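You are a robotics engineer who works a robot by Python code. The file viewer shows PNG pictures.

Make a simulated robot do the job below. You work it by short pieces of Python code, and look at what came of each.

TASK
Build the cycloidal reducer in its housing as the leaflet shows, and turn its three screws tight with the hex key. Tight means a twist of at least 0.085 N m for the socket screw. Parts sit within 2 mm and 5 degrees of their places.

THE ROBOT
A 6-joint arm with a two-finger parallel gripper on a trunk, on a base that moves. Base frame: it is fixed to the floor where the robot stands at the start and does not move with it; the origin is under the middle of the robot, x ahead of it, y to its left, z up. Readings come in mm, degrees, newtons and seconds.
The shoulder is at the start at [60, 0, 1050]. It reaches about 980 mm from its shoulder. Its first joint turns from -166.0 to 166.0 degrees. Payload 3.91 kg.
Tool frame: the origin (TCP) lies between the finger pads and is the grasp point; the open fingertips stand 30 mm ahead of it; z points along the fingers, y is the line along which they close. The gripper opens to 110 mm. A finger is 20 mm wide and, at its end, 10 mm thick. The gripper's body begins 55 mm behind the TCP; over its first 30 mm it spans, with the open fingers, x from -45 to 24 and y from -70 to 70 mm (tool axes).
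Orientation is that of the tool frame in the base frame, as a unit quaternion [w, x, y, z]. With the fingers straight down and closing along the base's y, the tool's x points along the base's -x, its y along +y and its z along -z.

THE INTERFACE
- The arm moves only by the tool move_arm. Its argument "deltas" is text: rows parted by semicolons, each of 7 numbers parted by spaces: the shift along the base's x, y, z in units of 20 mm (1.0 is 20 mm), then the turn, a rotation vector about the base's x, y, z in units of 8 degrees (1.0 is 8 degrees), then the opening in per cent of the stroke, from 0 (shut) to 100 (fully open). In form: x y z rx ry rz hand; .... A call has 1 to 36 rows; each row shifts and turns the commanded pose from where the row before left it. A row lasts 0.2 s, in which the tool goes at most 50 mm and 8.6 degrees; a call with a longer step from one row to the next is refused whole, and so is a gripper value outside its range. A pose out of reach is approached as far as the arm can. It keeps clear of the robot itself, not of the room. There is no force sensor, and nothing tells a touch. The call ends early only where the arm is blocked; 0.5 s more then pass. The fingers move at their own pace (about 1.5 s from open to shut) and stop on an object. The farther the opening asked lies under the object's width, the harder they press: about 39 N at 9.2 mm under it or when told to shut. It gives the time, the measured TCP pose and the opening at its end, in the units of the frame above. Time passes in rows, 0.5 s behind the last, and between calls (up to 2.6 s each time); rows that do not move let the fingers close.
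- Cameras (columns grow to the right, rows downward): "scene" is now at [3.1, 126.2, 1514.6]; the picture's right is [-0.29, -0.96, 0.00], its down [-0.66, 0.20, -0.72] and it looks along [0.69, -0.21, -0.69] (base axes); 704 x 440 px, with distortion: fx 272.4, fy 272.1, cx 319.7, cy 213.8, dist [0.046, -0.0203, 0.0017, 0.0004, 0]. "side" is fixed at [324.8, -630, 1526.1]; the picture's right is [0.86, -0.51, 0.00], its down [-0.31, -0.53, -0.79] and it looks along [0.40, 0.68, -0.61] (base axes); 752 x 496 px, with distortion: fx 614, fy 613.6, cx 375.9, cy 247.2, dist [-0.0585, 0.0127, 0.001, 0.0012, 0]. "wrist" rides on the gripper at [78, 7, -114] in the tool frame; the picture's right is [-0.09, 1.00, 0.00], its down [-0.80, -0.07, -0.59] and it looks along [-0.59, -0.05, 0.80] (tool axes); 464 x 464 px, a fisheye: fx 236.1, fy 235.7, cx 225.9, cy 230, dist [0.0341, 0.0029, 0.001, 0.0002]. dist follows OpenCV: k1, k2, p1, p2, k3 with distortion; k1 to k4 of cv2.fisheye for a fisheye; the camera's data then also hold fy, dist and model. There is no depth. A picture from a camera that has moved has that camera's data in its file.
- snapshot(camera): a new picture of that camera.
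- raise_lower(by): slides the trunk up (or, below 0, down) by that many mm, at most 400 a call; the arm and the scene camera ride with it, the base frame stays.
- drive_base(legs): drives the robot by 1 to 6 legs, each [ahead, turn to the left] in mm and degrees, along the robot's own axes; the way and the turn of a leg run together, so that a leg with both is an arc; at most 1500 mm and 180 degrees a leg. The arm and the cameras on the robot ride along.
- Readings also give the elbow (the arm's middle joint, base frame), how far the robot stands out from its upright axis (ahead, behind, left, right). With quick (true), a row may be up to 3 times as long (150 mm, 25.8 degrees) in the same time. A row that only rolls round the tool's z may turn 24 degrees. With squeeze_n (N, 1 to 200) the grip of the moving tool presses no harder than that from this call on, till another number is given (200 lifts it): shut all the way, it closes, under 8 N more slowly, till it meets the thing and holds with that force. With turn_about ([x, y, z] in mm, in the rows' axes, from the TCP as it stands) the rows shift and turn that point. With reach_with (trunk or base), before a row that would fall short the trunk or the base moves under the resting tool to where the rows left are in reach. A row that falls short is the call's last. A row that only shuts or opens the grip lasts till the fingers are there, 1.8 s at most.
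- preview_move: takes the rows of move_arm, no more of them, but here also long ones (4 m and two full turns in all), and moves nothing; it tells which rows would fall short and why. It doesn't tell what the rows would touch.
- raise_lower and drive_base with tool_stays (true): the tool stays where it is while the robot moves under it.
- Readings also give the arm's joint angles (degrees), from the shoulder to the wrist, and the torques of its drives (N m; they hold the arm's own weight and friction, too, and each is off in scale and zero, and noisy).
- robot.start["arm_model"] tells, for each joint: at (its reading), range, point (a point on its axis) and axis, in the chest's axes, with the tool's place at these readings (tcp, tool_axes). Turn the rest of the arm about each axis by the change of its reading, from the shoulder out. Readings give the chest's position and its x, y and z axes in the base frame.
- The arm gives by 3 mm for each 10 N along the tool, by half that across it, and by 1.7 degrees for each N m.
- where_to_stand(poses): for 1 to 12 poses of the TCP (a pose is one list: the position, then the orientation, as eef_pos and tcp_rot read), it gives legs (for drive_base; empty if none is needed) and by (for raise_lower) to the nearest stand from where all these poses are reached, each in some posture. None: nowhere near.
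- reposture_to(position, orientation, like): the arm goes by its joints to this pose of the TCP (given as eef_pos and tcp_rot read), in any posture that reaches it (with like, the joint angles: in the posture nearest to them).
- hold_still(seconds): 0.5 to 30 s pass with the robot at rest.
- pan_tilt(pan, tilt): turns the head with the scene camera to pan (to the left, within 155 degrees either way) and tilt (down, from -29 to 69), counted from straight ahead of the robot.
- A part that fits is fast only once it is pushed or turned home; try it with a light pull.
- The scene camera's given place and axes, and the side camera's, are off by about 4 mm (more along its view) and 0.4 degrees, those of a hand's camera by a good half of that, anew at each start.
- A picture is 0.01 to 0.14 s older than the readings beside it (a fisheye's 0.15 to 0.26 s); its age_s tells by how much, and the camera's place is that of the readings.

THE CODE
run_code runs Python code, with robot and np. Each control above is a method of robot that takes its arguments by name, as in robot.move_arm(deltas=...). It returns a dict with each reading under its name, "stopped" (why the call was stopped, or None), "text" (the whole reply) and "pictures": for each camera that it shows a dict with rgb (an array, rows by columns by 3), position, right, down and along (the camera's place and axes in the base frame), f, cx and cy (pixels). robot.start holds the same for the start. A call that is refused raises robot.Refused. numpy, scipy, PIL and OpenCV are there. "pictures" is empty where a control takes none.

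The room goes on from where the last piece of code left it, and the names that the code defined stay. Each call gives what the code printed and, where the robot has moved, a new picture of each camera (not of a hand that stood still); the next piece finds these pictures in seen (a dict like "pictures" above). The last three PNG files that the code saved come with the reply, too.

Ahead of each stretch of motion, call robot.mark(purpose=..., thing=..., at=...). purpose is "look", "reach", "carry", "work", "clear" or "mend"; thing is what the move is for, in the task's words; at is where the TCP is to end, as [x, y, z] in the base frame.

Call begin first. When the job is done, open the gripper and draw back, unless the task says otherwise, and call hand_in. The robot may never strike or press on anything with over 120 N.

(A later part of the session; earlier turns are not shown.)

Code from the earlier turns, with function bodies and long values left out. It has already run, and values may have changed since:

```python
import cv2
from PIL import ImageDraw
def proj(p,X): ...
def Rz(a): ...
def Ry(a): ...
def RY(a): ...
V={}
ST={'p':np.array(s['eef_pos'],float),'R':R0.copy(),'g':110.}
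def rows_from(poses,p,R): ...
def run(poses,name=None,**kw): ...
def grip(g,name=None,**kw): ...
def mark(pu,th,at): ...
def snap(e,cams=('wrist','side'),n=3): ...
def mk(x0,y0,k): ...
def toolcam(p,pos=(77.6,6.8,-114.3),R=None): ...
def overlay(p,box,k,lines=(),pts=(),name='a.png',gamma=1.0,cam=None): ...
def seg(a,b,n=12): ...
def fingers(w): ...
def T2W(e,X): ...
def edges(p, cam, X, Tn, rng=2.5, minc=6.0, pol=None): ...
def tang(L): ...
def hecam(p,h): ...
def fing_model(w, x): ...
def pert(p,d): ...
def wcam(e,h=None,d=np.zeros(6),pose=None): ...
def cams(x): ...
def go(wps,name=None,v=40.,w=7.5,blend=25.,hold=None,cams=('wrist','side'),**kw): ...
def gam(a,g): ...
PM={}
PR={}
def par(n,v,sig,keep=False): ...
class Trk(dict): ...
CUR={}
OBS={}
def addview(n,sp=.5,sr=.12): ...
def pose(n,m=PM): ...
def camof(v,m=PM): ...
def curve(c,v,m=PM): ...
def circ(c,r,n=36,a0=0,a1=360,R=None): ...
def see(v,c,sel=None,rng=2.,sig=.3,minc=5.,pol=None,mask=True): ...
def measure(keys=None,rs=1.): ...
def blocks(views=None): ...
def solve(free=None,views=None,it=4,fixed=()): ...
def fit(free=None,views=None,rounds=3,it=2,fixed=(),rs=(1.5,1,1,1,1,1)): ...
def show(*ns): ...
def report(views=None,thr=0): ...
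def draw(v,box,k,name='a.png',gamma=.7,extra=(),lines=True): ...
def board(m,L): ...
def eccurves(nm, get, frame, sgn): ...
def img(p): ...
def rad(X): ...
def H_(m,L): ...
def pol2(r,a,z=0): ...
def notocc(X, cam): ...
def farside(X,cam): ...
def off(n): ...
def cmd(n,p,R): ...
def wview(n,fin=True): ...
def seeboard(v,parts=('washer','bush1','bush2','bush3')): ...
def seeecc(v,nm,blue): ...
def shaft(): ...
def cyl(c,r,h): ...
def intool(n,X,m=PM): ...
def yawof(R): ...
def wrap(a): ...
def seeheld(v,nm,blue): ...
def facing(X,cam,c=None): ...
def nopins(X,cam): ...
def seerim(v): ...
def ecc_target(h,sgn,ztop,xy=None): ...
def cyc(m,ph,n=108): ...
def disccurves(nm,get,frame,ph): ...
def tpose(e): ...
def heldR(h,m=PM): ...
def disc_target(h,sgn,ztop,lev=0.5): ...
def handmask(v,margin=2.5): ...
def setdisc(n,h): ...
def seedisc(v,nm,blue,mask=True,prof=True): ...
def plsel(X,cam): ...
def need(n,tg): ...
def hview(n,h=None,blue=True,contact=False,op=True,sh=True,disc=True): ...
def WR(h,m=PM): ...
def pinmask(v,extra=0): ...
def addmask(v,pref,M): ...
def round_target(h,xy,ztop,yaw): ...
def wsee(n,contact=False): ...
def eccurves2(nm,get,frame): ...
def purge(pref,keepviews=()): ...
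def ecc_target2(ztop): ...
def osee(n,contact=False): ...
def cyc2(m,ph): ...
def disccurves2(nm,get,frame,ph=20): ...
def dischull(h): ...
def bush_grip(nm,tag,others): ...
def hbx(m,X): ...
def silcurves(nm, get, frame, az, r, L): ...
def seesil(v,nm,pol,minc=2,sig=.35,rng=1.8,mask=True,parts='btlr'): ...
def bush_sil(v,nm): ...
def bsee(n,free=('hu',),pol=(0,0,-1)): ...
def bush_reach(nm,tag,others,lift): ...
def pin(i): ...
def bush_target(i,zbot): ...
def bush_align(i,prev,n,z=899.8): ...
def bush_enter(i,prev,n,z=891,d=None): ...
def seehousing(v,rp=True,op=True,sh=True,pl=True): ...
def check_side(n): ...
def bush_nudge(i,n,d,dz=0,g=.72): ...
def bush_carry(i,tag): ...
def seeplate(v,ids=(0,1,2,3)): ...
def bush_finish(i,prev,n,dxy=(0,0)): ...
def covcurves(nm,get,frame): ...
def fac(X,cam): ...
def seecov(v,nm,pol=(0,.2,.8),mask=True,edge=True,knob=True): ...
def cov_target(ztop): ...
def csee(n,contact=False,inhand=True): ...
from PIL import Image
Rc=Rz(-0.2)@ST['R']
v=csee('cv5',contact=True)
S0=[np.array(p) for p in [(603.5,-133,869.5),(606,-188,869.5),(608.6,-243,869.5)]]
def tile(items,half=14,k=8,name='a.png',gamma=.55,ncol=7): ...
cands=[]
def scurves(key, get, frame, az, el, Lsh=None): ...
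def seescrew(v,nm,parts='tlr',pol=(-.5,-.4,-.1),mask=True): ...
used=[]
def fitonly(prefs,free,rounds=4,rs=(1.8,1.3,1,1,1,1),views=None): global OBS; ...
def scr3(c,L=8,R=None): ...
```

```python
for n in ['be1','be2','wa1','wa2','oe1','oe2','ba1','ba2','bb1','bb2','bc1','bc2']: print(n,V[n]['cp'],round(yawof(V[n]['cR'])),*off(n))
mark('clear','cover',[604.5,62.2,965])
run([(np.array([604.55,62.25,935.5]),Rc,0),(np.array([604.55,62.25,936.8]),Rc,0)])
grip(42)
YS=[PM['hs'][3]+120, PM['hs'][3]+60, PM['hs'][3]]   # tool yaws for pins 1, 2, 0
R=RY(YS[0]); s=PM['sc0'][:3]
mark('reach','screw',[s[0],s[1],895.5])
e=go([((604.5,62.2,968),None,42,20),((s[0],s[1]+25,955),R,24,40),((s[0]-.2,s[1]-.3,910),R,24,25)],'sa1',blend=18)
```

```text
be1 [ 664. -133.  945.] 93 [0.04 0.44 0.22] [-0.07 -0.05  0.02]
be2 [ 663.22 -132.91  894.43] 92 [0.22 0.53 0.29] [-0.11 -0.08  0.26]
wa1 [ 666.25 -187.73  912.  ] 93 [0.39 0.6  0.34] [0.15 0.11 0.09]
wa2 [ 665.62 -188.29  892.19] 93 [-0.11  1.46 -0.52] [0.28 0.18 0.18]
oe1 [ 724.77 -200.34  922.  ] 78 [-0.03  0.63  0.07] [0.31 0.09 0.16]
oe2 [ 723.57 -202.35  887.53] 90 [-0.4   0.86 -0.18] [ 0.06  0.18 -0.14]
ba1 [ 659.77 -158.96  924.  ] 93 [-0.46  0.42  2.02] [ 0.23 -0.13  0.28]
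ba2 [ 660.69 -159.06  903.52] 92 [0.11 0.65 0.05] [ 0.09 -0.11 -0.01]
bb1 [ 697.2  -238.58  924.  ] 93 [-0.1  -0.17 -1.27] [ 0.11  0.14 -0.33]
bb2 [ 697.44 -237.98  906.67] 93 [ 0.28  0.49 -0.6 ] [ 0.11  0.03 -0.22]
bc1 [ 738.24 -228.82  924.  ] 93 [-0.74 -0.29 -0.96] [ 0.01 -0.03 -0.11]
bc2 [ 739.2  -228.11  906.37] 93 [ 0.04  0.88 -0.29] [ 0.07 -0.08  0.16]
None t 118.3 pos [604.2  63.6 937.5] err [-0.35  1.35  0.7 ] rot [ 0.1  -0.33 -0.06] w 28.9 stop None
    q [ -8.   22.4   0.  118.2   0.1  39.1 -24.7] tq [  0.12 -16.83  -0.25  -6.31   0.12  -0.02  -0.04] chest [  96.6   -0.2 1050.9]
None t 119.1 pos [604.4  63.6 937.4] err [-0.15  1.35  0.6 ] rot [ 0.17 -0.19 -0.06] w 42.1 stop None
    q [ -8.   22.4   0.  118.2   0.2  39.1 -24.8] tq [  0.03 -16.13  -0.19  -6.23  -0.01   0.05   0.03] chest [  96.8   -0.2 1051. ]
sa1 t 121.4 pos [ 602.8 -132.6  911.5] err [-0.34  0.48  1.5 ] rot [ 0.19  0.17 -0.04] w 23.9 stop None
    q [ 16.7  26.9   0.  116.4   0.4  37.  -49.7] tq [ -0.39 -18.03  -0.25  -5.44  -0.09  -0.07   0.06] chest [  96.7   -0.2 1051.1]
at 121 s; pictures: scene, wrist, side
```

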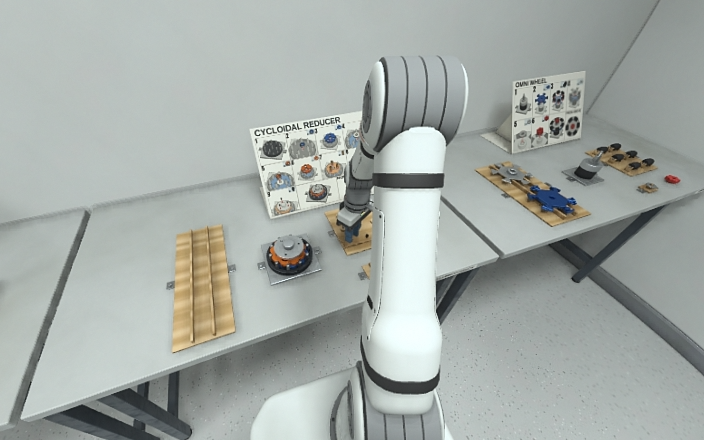

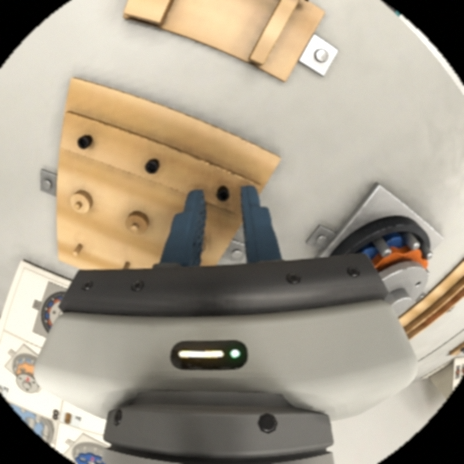

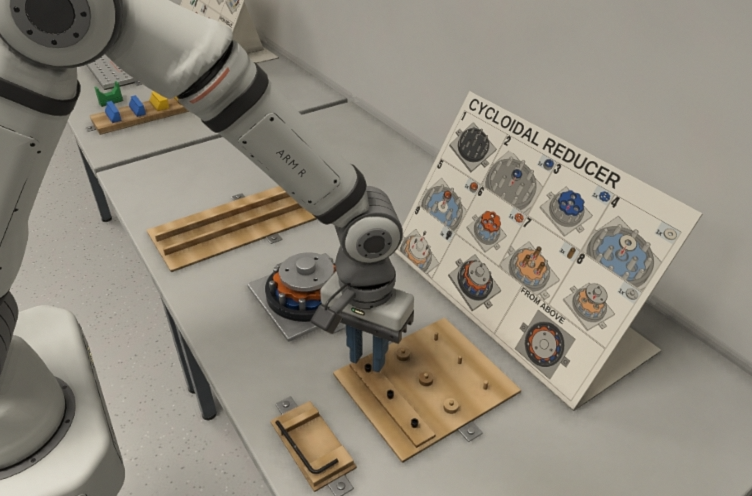

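```python
def sview(n,ids):
    wview(n,False); v=(n,'wrist'); seeboard(v,())
    for i in ids: seescrew(v,'sc%d'%i)
    fit(free=['v_'+n],views=[n],rounds=4,rs=(1.8,1.3,1,1)); show('v_'+n); print('off',*off(n))
    for i in ids: print(i,'in tool',intool(n,PM['sc%d'%i][:3]))
    return v
v=sview('sa1',[0,1,2]); report(['sa1'])
draw(v,(50,70,290,260),5,extra=sum([scr3(PM['sc%d'%i],4) for i in range(3)],[]))
```

```text
v_sa1 [-0.54 -0.12 -0.23  0.12 -0.   -0.01] +- [0.1  0.08 0.15 0.07 0.08 0.05]
off [-1.13 -0.5   0.47] [ 0.38  0.14 -0.02]
0 in tool [-1.49 -0.32 39.9 ]
1 in tool [ 26.02 -47.97  39.41]
2 in tool [ 53.49 -95.57  38.73]
(('sa1', 'wrist'), 'b_near') 24 rms 0.31
(('sa1', 'wrist'), 'b_far') 3 rms 0.09
(('sa1', 'wrist'), 'b_l') 10 rms 0.28
(('sa1', 'wrist'), 'b_r') 24 rms 0.32
(('sa1', 'wrist'), 'sc0sa1wrist_t') 16 rms 0.11
(('sa1', 'wrist'), 'sc0sa1wrist_l') 5 rms 0.25
(('sa1', 'wrist'), 'sc0sa1wrist_r') 5 rms 0.32
(('sa1', 'wrist'), 'sc1sa1wrist_t') 16 rms 0.14
(('sa1', 'wrist'), 'sc1sa1wrist_l') 5 rms 0.14
(('sa1', 'wrist'), 'sc1sa1wrist_r') 5 rms 0.04
(('sa1', 'wrist'), 'sc2sa1wrist_t') 16 rms 0.16
(('sa1', 'wrist'), 'sc2sa1wrist_l') 5 rms 0.27
(('sa1', 'wrist'), 'sc2sa1wrist_r') 5 rms 0.05
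at 121 s; pictures: a.png
```

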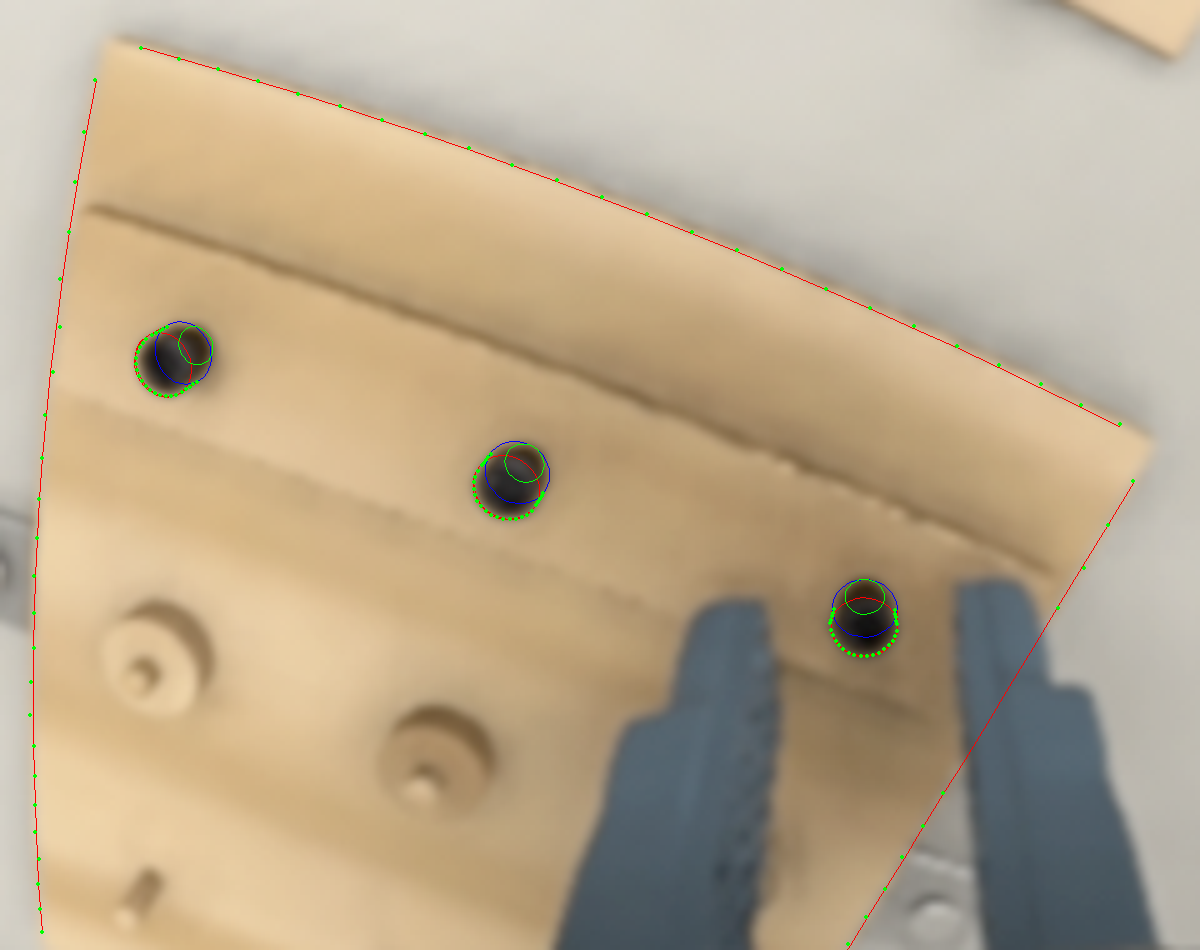

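```python
t=intool('sa1',PM['sc0'][:3]); tp,tR=pose('sa1'); d=tR@(t-[0,.2,24.4]); print(d)
p=ST['p']+d*[.75,.75,1]
e=go([(p,None,24,10)],'sa2')
v=sview('sa2',[0,1,2])
```

```text
[  1.5    0.47 -15.5 ]
sa2 t 122.4 pos [ 603.4 -131.5  895.4] err [-0.87  1.23  0.9 ] rot [ 0.19  0.17 -0.04] w 23.9 stop None
    q [ 16.6  28.6   0.  116.7   0.4  34.9 -49.5] tq [  0.08 -18.26  -0.38  -5.28   0.02  -0.07   0.04] chest [  96.6   -0.2 1051.1]
v_sa2 [-0.4  -0.35 -0.95  0.07  0.04 -0.02] +- [0.09 0.06 0.14 0.07 0.08 0.05]
off [-0.99 -0.29 -0.17] [ 0.34  0.14 -0.01]
0 in tool [-0.16  0.02 23.76]
1 in tool [ 27.36 -47.63  23.32]
2 in tool [ 54.84 -95.22  22.68]
at 122 s; pictures: scene, wrist, side
```

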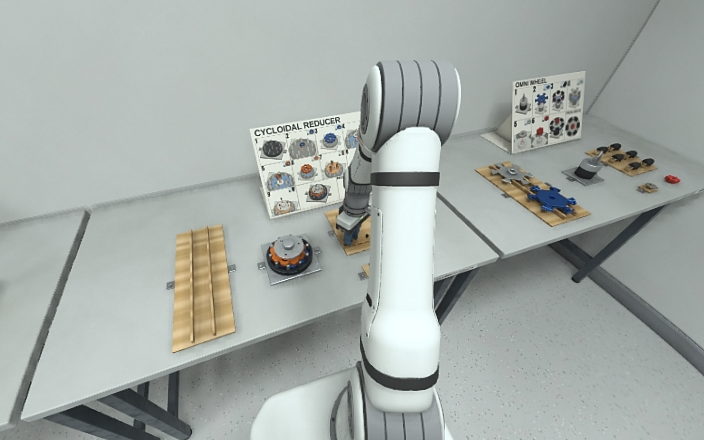

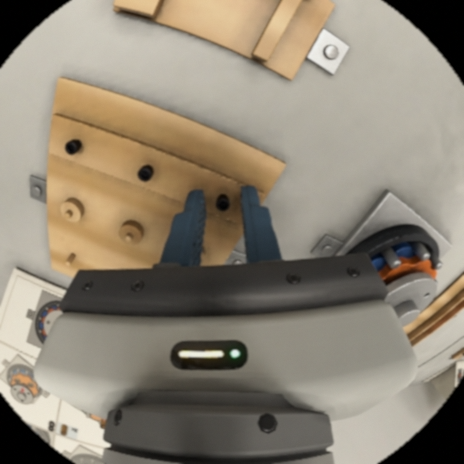

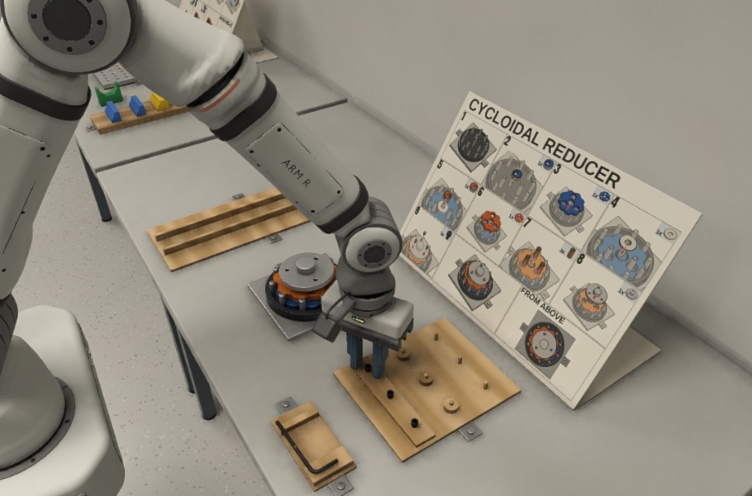

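```python
e=grip(0,'sa3',squeeze_n=20); e['pics']={}; snap(e)
p0=ST['p'].copy(); h=pin(1); print(h)
mark('carry','screw',[h[0],h[1],938])
e=go([(p0+[0,0,18],None,0,8),(p0+[3,10,70],None,0,35),((h[0]-3,h[1]-30,972),None,0,40),((h[0]-.2,h[1]-.3,958),None,0,25)],'sa4',blend=15)
```

```text
sa3 t 124.1 pos [ 603.8 -131.5  895.4] err [-0.47  1.23  0.9 ] rot [ 0.25 -0.05 -0.15] w 8.9 stop None
    q [ 16.6  28.6   0.  116.8   0.4  34.6 -49.5] tq [  0.09 -15.89  -0.06  -5.14   0.03  -0.1    0.07] chest [  96.6   -0.2 1051.1]
[629.74  79.04 898.11]
sa4 t 126.8 pos [630.9  80.3 958.1] err [1.36 1.56 0.1 ] rot [ 0.25 -0.05 -0.15] w 8.9 stop None
    q [ -9.5  23.5   0.  112.1   0.3  44.2 -23.3] tq [  0.4  -17.78  -0.15  -6.25   0.09  -0.08   0.01] chest [  96.7   -0.2 1051. ]
at 127 s; pictures: scene, wrist, side
```

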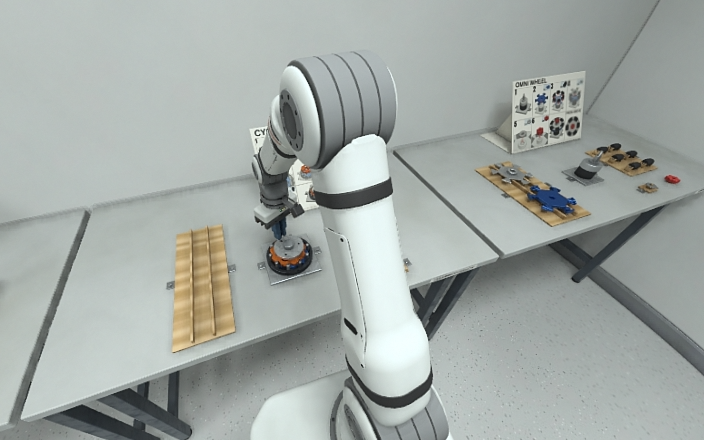

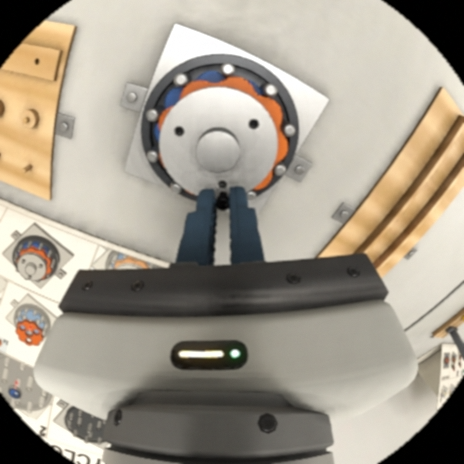

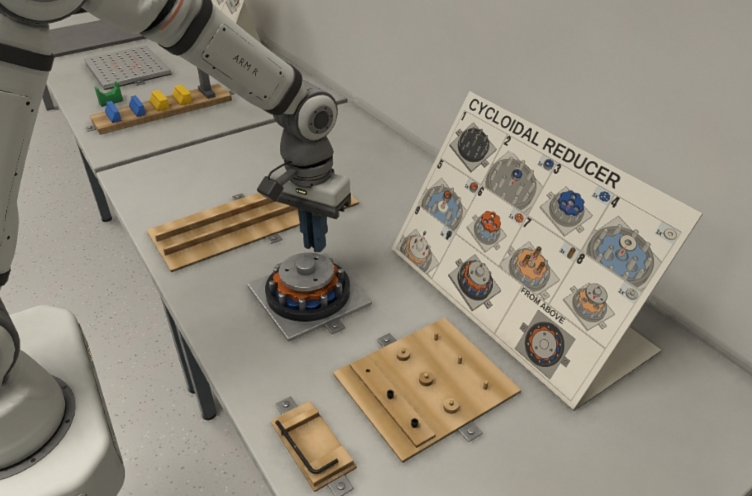

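```python
par('cp',[PM['hs'][0],PM['hs'][1],906.0,PM['hs'][3]],[1,1,1,2])
covcurves('cp',lambda m:(m['cp'][:3],Rz(m['cp'][3])),'w')
def hole(i): return PM['cp'][:3]+Rz(PM['cp'][3])@pol2(30,120*i)
def cview(n,contact=False,holes=(0,1,2),free=(),held=None):
    if contact: V[n]['contact']=True
    V[n]['held']=held or []
    wview(n,False); v=(n,'wrist')
    if contact: PR['v_'+n][1][:3]=.9
    seehousing(v,pl=False,op=False,sh=False); seerim(v); seeplate(v)
    # hide what the cover covers
    M=np.zeros((464*4,464*4),np.uint8); uv=proj(camof(v),cyl(PM['cp'][:3]-[0,0,8],44.5,8)); cv2.fillConvexPoly(M,cv2.convexHull(((uv+.5)*4).astype(np.int32)),255); M=M[2::4,2::4]>0
    for pf in('rp','rim','pl'): addmask(v,pf,M)
    see(v,'cp_o',pol=(0,.2,.8),rng=2.,minc=4,sig=.4); see(v,'cp_b',pol=(-.33,-.33,-.33),sel=lambda X,cam:fac(X,cam)>.25,sig=.5)
    for i in holes: see(v,'cp_%d'%i,pol=(-.33,-.33,-.33),rng=1.8)
    fit(free=['v_'+n]+list(free),views=[n],rounds=4,rs=(1.8,1.3,1,1)); show('v_'+n,*free); print('off',*off(n)); return v
v=cview('sa4',free=['cp']); print('cover rel',PM['cp']-PM['hs'])
tp,tR=pose('sa4'); c=tp+tR@[-.16,.2,23.8]
draw(v,(140,50,310,220),5.5,extra=scr3(c,10))
draw(v,(200,170,246,216),16,name='b.png',gamma=.5,extra=scr3(c,10),lines=False)
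draw(('sa4','side'),(290,225,340,275),16,name='c.png',gamma=.6,extra=scr3(c,10),lines=False)
```

```text
v_sa4 [ 0.59  0.7   0.79  0.08  0.1  -0.06] +- [0.15 0.16 0.16 0.08 0.09 0.05]
cp [604.8   62.71 905.49 -87.33] +- [0.09 0.09 0.22 0.13]
off [0.99 1.1  0.73] [ 0.27  0.01 -0.11]
cover rel [ 0.35 -0.11  7.38 -0.  ]
at 127 s; pictures: a.png, b.png, c.png
```

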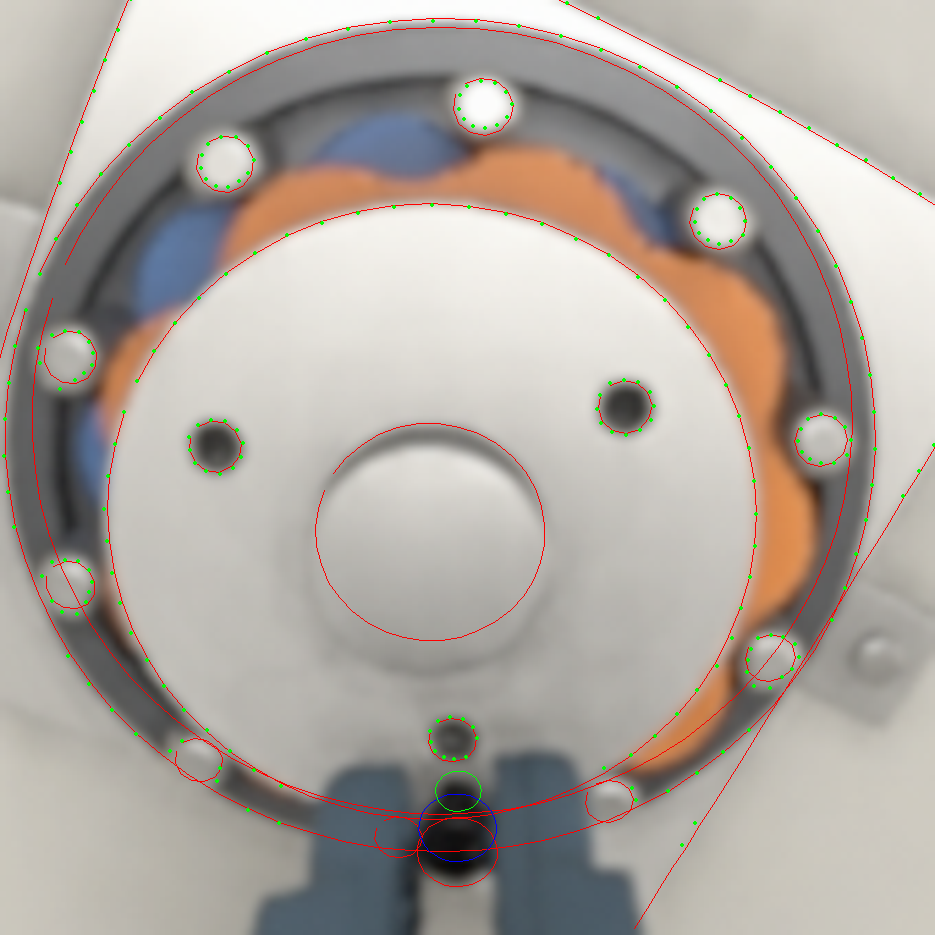

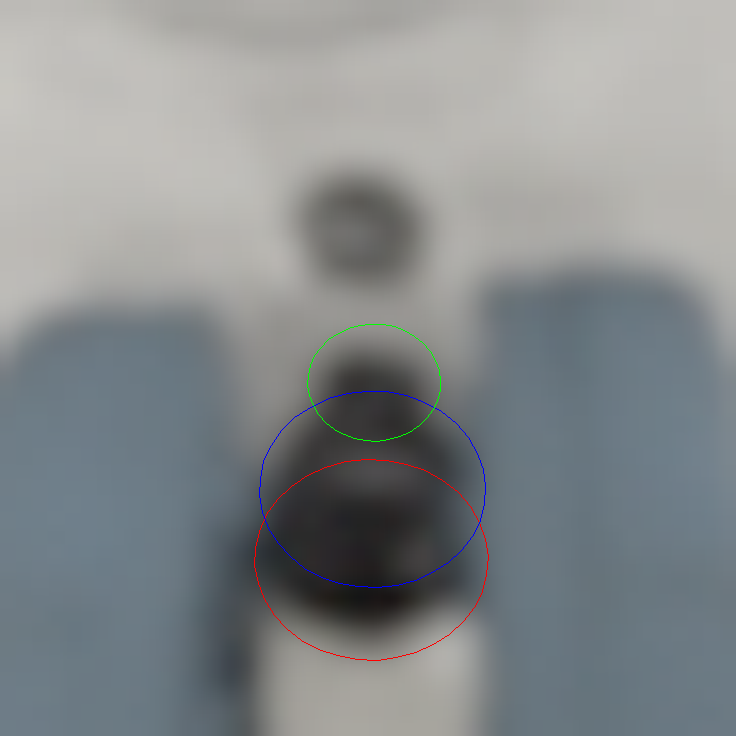

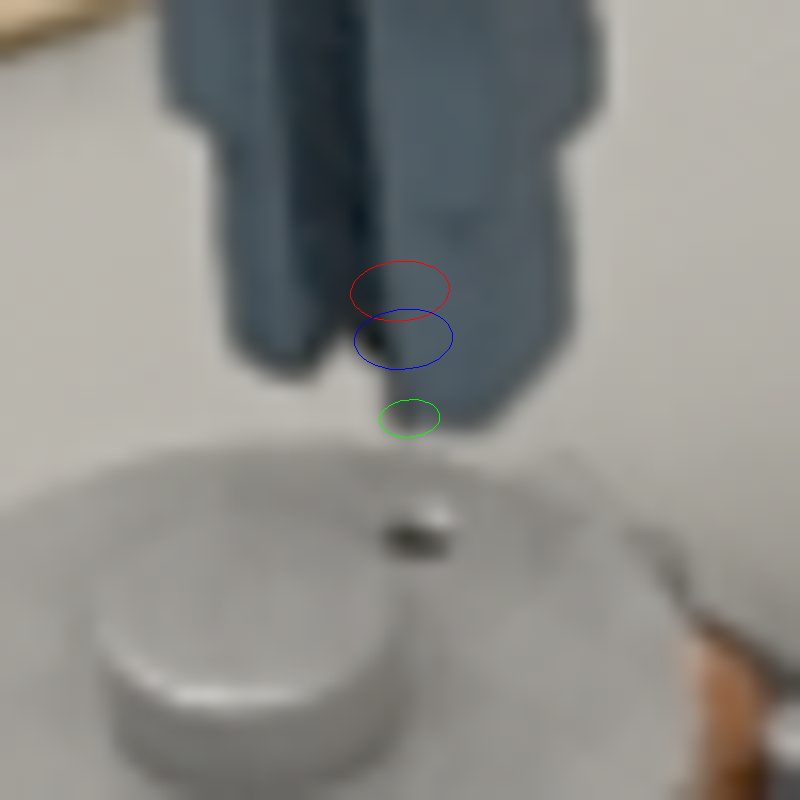

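```python
v=sview('sa3',[0,1,2])
ims=[]
for n in ['sa2','sa3','sa4']:
    tp,tR=pose(n); c=tp+tR@[-.16,.2,23.8]
    ims.append(draw((n,'wrist'),(206,180,242,216),13,name=None,gamma=.7,extra=scr3(c,10),lines=False))
    im=V[n]['pics']['wrist']['f32'].mean(2); print(n,np.round(im[186:214,222:225].mean(1)).astype(int))
out=Image.new('RGB',(ims[0].width*3,ims[0].height))
for i,im in enumerate(ims): out.paste(im,(i*im.width,0))
out.save('a.png')
```

```text
v_sa3 [-0.24 -0.44  0.18  0.01  0.01 -0.03] +- [0.11 0.07 0.18 0.08 0.08 0.05]
off [-0.81 -0.26  0.21] [ 0.19 -0.14 -0.06]
0 in tool [ 0.08  0.2  24.14]
1 in tool [ 27.55 -47.47  23.84]
2 in tool [ 54.98 -95.1   23.35]
sa2 [83 78 75 73 73 73 71 59 36 16 13 15 21 26 23 15 10  9  9  7  4  3  6 14 28 46 57 61]
sa3 [75 69 64 62 61 59 51 35 17 10 11 14 24 29 23 11  5  5  5  5  4  4  9 17 29 40 47 48]
sa4 [ 39  54  75  87  83  60  33  15  11  11  10  12  19  23  16   7   5   5   6   5   3   2   8  30  60  87 102 105]
at 127 s; pictures: a.png
```

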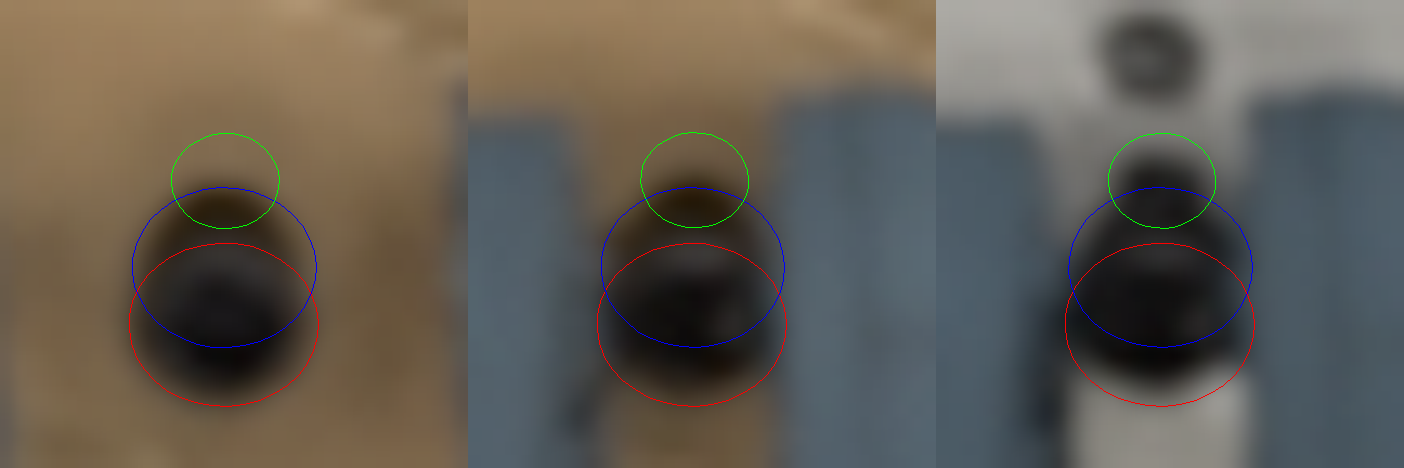

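```python
def hxy(i): return (hole(i)[:2]*.6+pin(i)[:2]*.4)
def tiperr(n,i,t):
    tp,tR=pose(n); c=tp+tR@np.array(t); d=np.r_[c[:2]-hxy(i),c[2]-906.]; print('tip rel hole',d); return d
TS=[.05,.2,40.1]
d=tiperr('sa4',1,TS)
e=go([(ST['p']-[d[0]*.8,d[1]*.8,d[2]-1.8],None,0,6)],'sa5')
v=cview('sa5',holes=(0,2)); d=tiperr('sa5',1,TS)
tp,tR=pose('sa5'); c=tp+tR@[.05,.2,24.1]
draw(v,(200,170,246,216),16,name='b.png',gamma=.5,extra=scr3(c,10),lines=True)
```

```text
tip rel hole [ 0.45  1.21 12.64]
sa5 t 127.7 pos [629.1  79.5 945.8] err [-0.08  1.73 -1.36] rot [ 0.11  0.03 -0.15] w 8.9 stop None
    q [ -9.5  24.6   0.  112.8   0.3  42.5 -23.4] tq [ -0.01 -17.58  -0.23  -6.57   0.     0.08   0.06] chest [  96.8   -0.1 1051. ]
v_sa5 [-0.17 -0.05  0.03  0.07  0.13 -0.03] +- [0.08 0.08 0.11 0.06 0.07 0.05]
off [-0.01  0.88 -0.74] [ 0.23  0.04 -0.09]
tip rel hole [-0.94 -0.01  0.33]
at 128 s; pictures: scene, wrist, side, b.png
```

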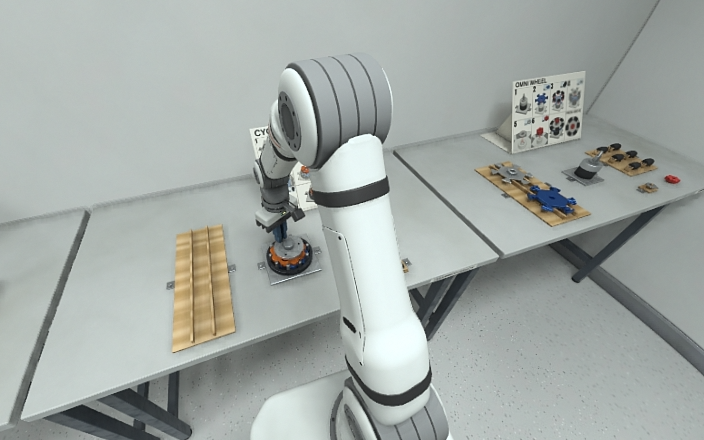

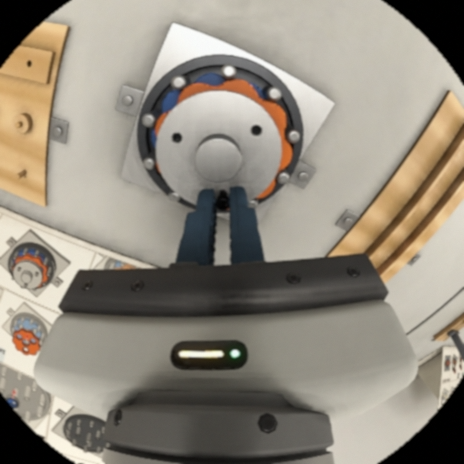

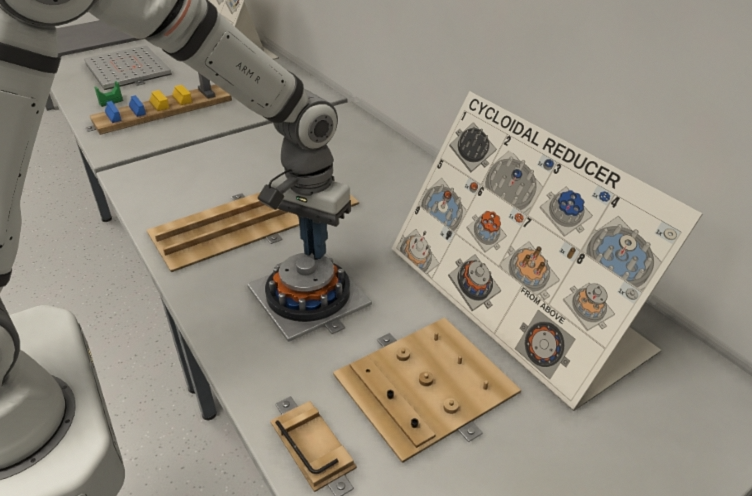

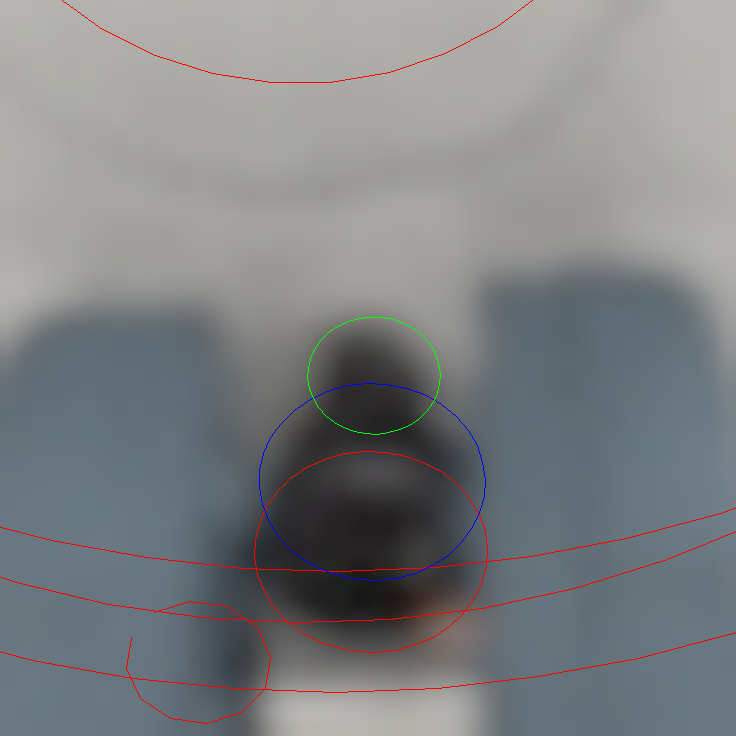

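```python
p=ST['p']+[.7,0,0]
e=go([(p-[0,0,.3],None,0,1),(p-[0,0,7.],None,0,2)],'sa6',blend=0)
v=cview('sa6',holes=(0,2),contact=True); d=tiperr('sa6',1,TS)
tp,tR=pose('sa6'); c=tp+tR@[.05,.2,24.1]
draw(v,(200,170,246,216),16,name='b.png',gamma=.5,extra=scr3(c,10),lines=False)
for n in ['sa4','sa5','sa6']:
    im=V[n]['pics']['wrist']['f32'].mean(2); print(n,np.round(im[186:214,222:225].mean(1)).astype(int))
```

```text
sa6 t 129.2 pos [630.2  78.6 938.7] err [ 0.32  0.83 -1.46] rot [ 0.11  0.03 -0.15] w 8.9 stop None
    q [ -9.5  25.3   0.  113.    0.2  41.7 -23.3] tq [ -0.19 -18.23  -0.31  -7.06   0.07  -0.1    0.05] chest [  96.7   -0.2 1051. ]
v_sa6 [-0.12  0.21  0.56  0.07  0.08 -0.06] +- [0.07 0.07 0.11 0.06 0.06 0.05]
off [-0.03  0.87 -0.71] [ 0.18  0.07 -0.07]
tip rel hole [-0.28 -0.06 -6.65]
sa4 [ 39  54  75  87  83  60  33  15  11  11  10  12  19  23  16   7   5   5   6   5   3   2   8  30  60  87 102 105]
sa5 [103 102  94  74  48  27  16  11   8   6   5   8  16  22  16   7   4   5   6   5   3   3   5  14  26  44  70  99]
sa6 [90 89 89 90 87 83 72 51 26  8  6 10 18 21 14  7  5  5  5  4  3  3 12 34 59 75 78 66]
at 129 s; pictures: scene, wrist, side, b.png
```

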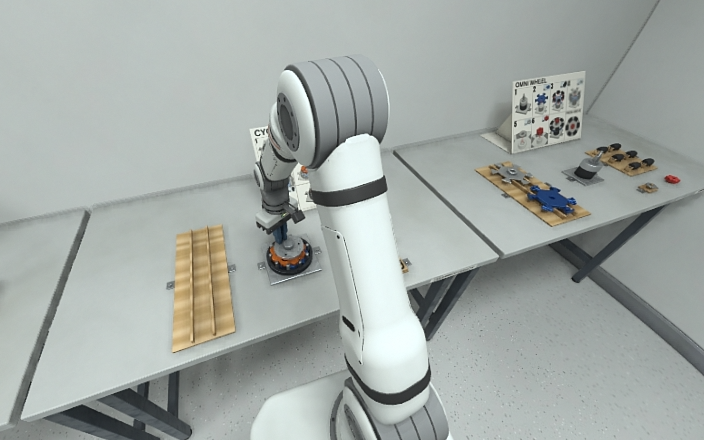

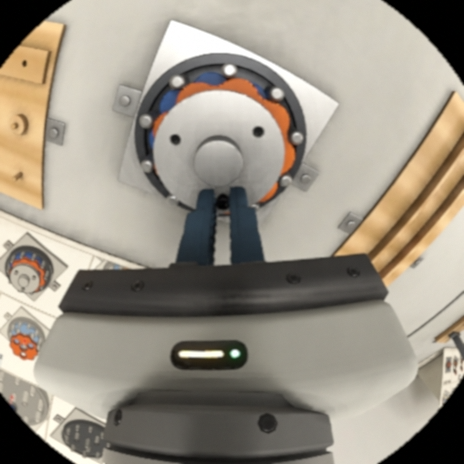

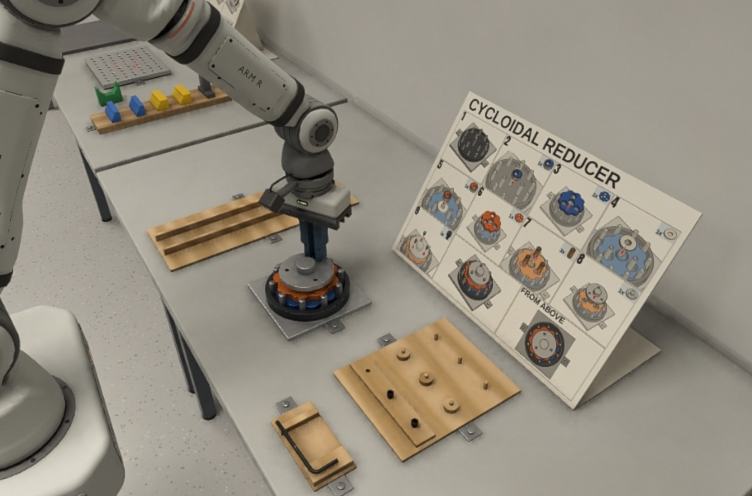

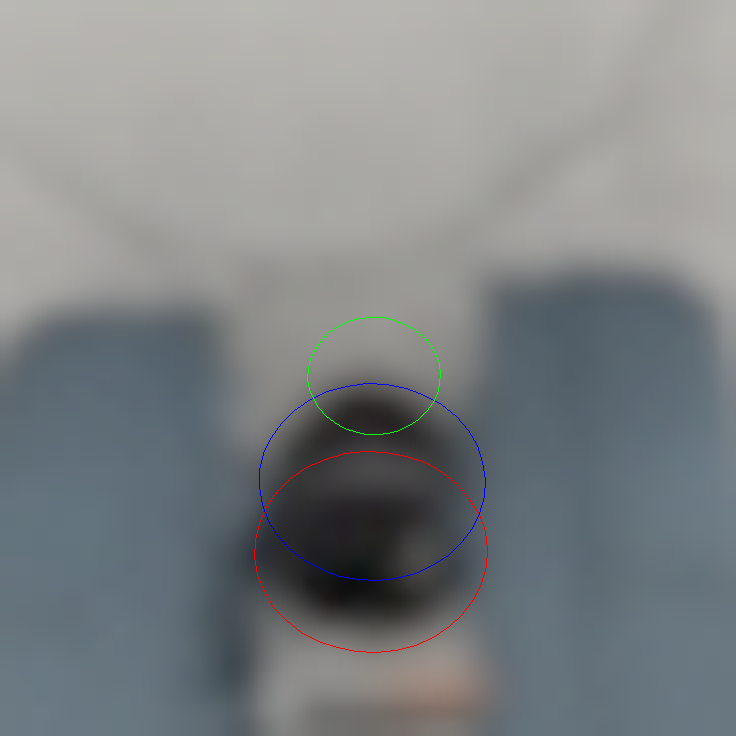

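```python
e=go([(ST['p']+[.1,0,-3.6],None,0,1.2)],'sa7',blend=0)
v=cview('sa7',holes=(0,2),contact=True); d=tiperr('sa7',1,TS)
for n in ['sa6','sa7']:
    im=V[n]['pics']['wrist']['f32'].mean(2); print(n,np.round(im[186:214,222:225].mean(1)).astype(int))
```

```text
sa7 t 130.5 pos [630.2  78.6 938.7] err [0.22 0.83 2.14] rot [ 0.25 -0.05 -0.15] w 8.9 stop None
    q [ -9.4  25.3   0.  113.    0.3  41.6 -23.4] tq [  0.01 -15.77  -0.25  -5.25   0.05  -0.27   0.04] chest [  96.3   -0.2 1051.1]
v_sa7 [-0.16  0.21  0.56  0.06  0.05 -0.04] +- [0.07 0.07 0.11 0.06 0.07 0.05]
off [-0.19  0.84  2.86] [ 0.23 -0.06 -0.05]
tip rel hole [-0.24 -0.05 -6.67]
sa6 [90 89 89 90 87 83 72 51 26  8  6 10 18 21 14  7  5  5  5  4  3  3 12 34 59 75 78 66]
sa7 [98 95 95 96 94 89 78 56 30 10  7 12 20 24 18 10  6  6  5  4  2  3 13 38 64 82 86 74]
at 131 s; pictures: scene, wrist, side
```

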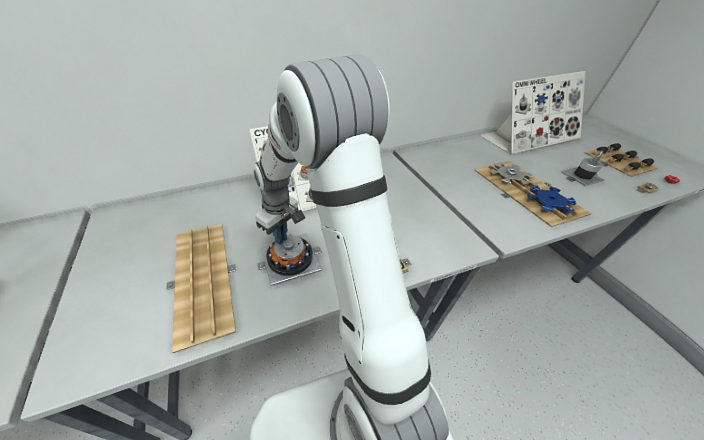

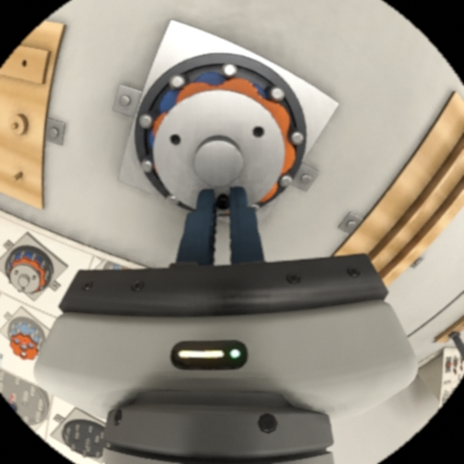

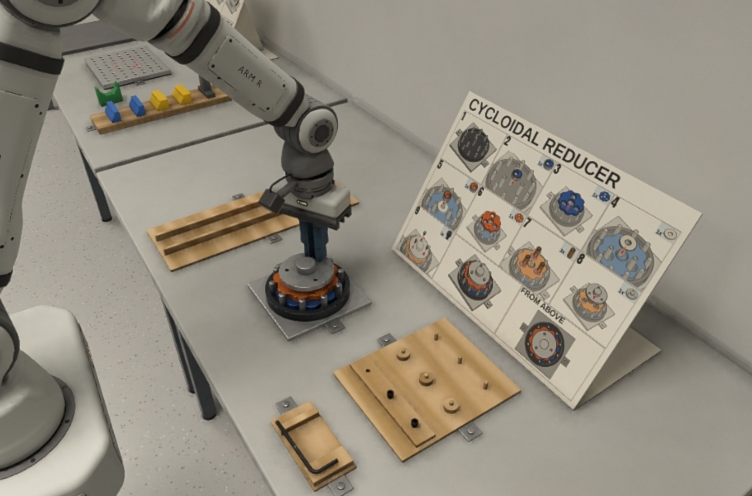

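```python
mark('clear','screw',ST['p']+[0,0,35])
p=ST['p'].copy()
run([(p+[0,0,2],ST['R'],0),(p+[0,0,3],ST['R'],0)]); grip(24)
R=RY(YS[1]); s=PM['sc1'][:3]
mark('reach','screw',[s[0],s[1],895.2])
e=go([(p+[0,0,32],None,24,15),((s[0]+2,s[1]+40,957),R,24,40),((s[0]+.3,s[1]-.2,906),R,24,25)],'sb1',blend=15)
v=sview('sb1',[1,2])
draw(v,(100,80,340,260),5,extra=sum([scr3(PM['sc%d'%i],4) for i in (1,2)],[]))
```

```text
None t 131.0 pos [630.2  78.6 938.7] err [ 0.22  0.83 -0.86] rot [ 0.25 -0.05 -0.15] w 8.9 stop None
    q [ -9.4  25.2   0.  113.    0.3  41.6 -23.5] tq [  1.97 -17.89  -0.2   -5.99  -0.36   0.07   0.01] chest [  96.7   -0.1 1051. ]
None t 131.6 pos [630.3  78.6 938.5] err [ 0.32  0.83 -1.06] rot [ 0.25 -0.05 -0.15] w 24.0 stop None
    q [ -9.4  25.3   0.  113.    0.3  41.6 -23.5] tq [ -0.13 -17.23  -0.22  -6.56  -0.06   0.06   0.08] chest [  96.7   -0.1 1051. ]
sb1 t 134.9 pos [ 606.  -186.8  908.2] err [-0.19  1.15  2.2 ] rot [ 0.    0.   -0.08] w 24.0 stop None
    q [ 22.6  29.2   0.  112.8   0.1  38.    4.6] tq [  0.19 -18.25  -0.41  -6.07  -0.06  -0.02   0.06] chest [  96.8   -0.3 1051. ]
v_sb1 [-0.97  0.31  0.25  0.11 -0.01  0.05] +- [0.11 0.11 0.17 0.09 0.11 0.06]
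off [-1.39  0.54  1.05] [0.07 0.   0.08]
1 in tool [-1.15  0.16 36.37]
2 in tool [-28.56 -47.47  36.  ]
at 135 s; pictures: scene, wrist, side, a.png
```

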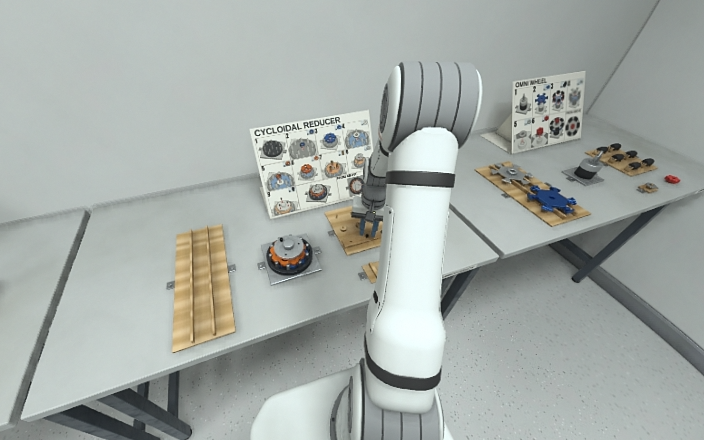

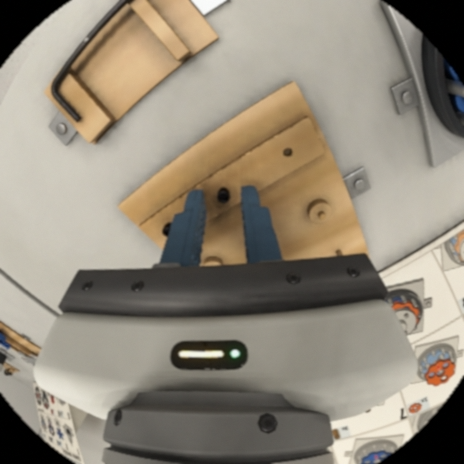

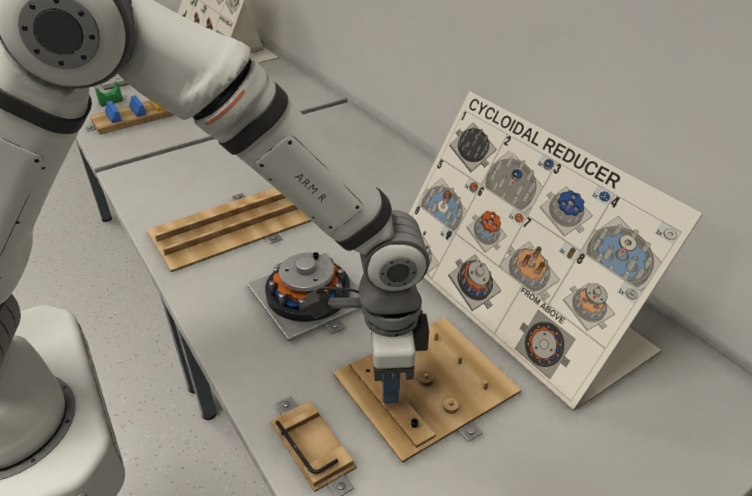

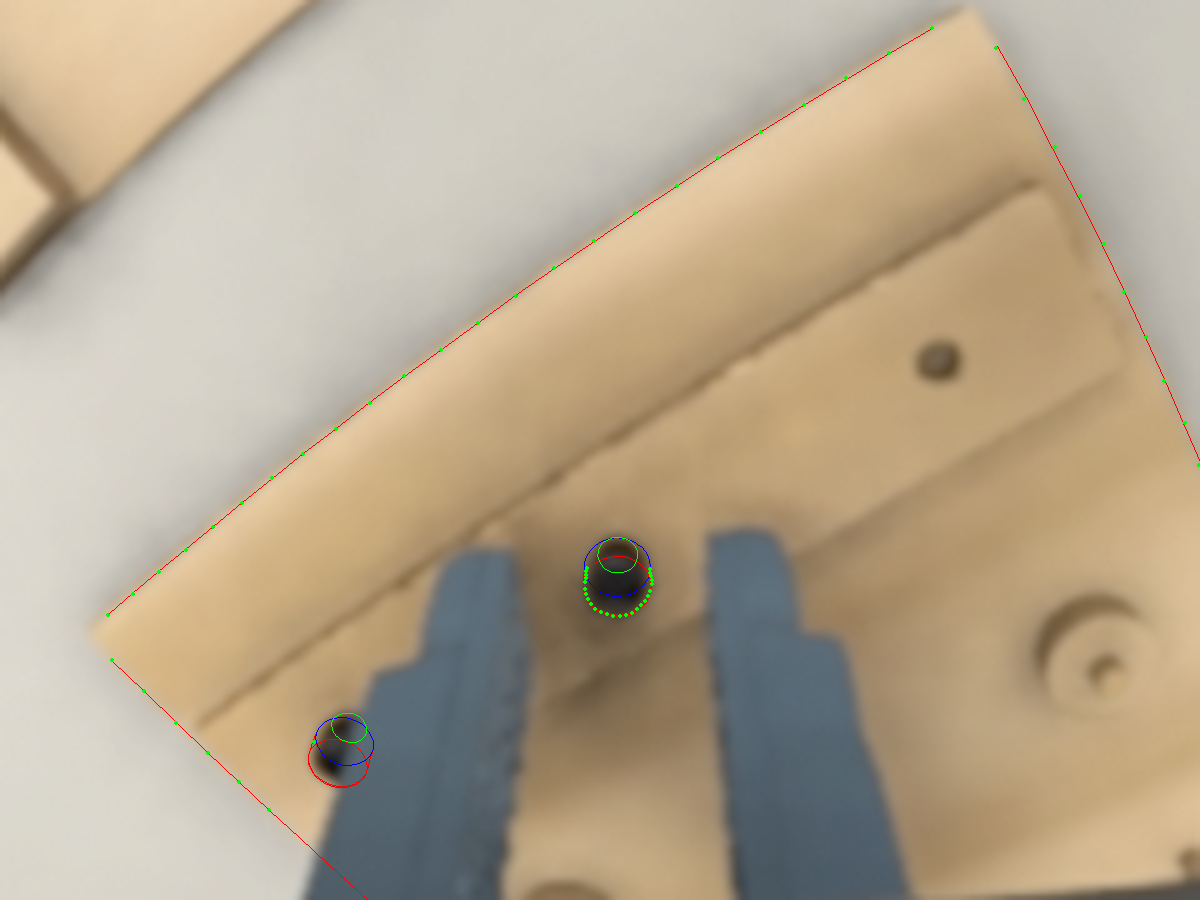

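```python
t=intool('sb1',PM['sc1'][:3]); tp,tR=pose('sb1'); d=tR@(t-[0,.2,24.6]); print(d)
e=go([(ST['p']+d*[.7,.7,1],None,24,8)])
e=grip(0,'sb2',squeeze_n=20); e['pics']={}; snap(e)
v=sview('sb2',[1,2])
```

```text
[  1.    -0.54 -11.77]
None t 135.6 pos [ 605.6 -187.2  894.7] err [-1.29  1.13  0.47] rot [ 0.03  0.11 -0.08] w 24.0 stop None
    q [ 22.6  30.6   0.  112.9   0.   36.5   4.6] tq [ -0.07 -19.44  -0.33  -5.55   0.01  -0.04   0.05] chest [  96.9   -0.3 1051. ]
sb2 t 136.8 pos [ 606.  -186.2  895.1] err [-0.89  2.13  0.87] rot [ 0.03  0.11 -0.08] w 9.2 stop None
    q [ 22.6  30.6   0.  112.8   0.   36.7   4.7] tq [  0.04 -19.26  -0.24  -5.95  -0.01   0.08   0.04] chest [  96.8   -0.2 1051. ]
v_sb2 [-0.05 -0.99 -0.72  0.06 -0.02  0.01] +- [0.08 0.14 0.13 0.1  0.11 0.06]
off [-1.23  0.71  0.5 ] [0.09 0.14 0.05]
1 in tool [-0.33 -0.02 24.04]
2 in tool [-27.76 -47.65  23.63]
at 137 s; pictures: scene, wrist, side
```

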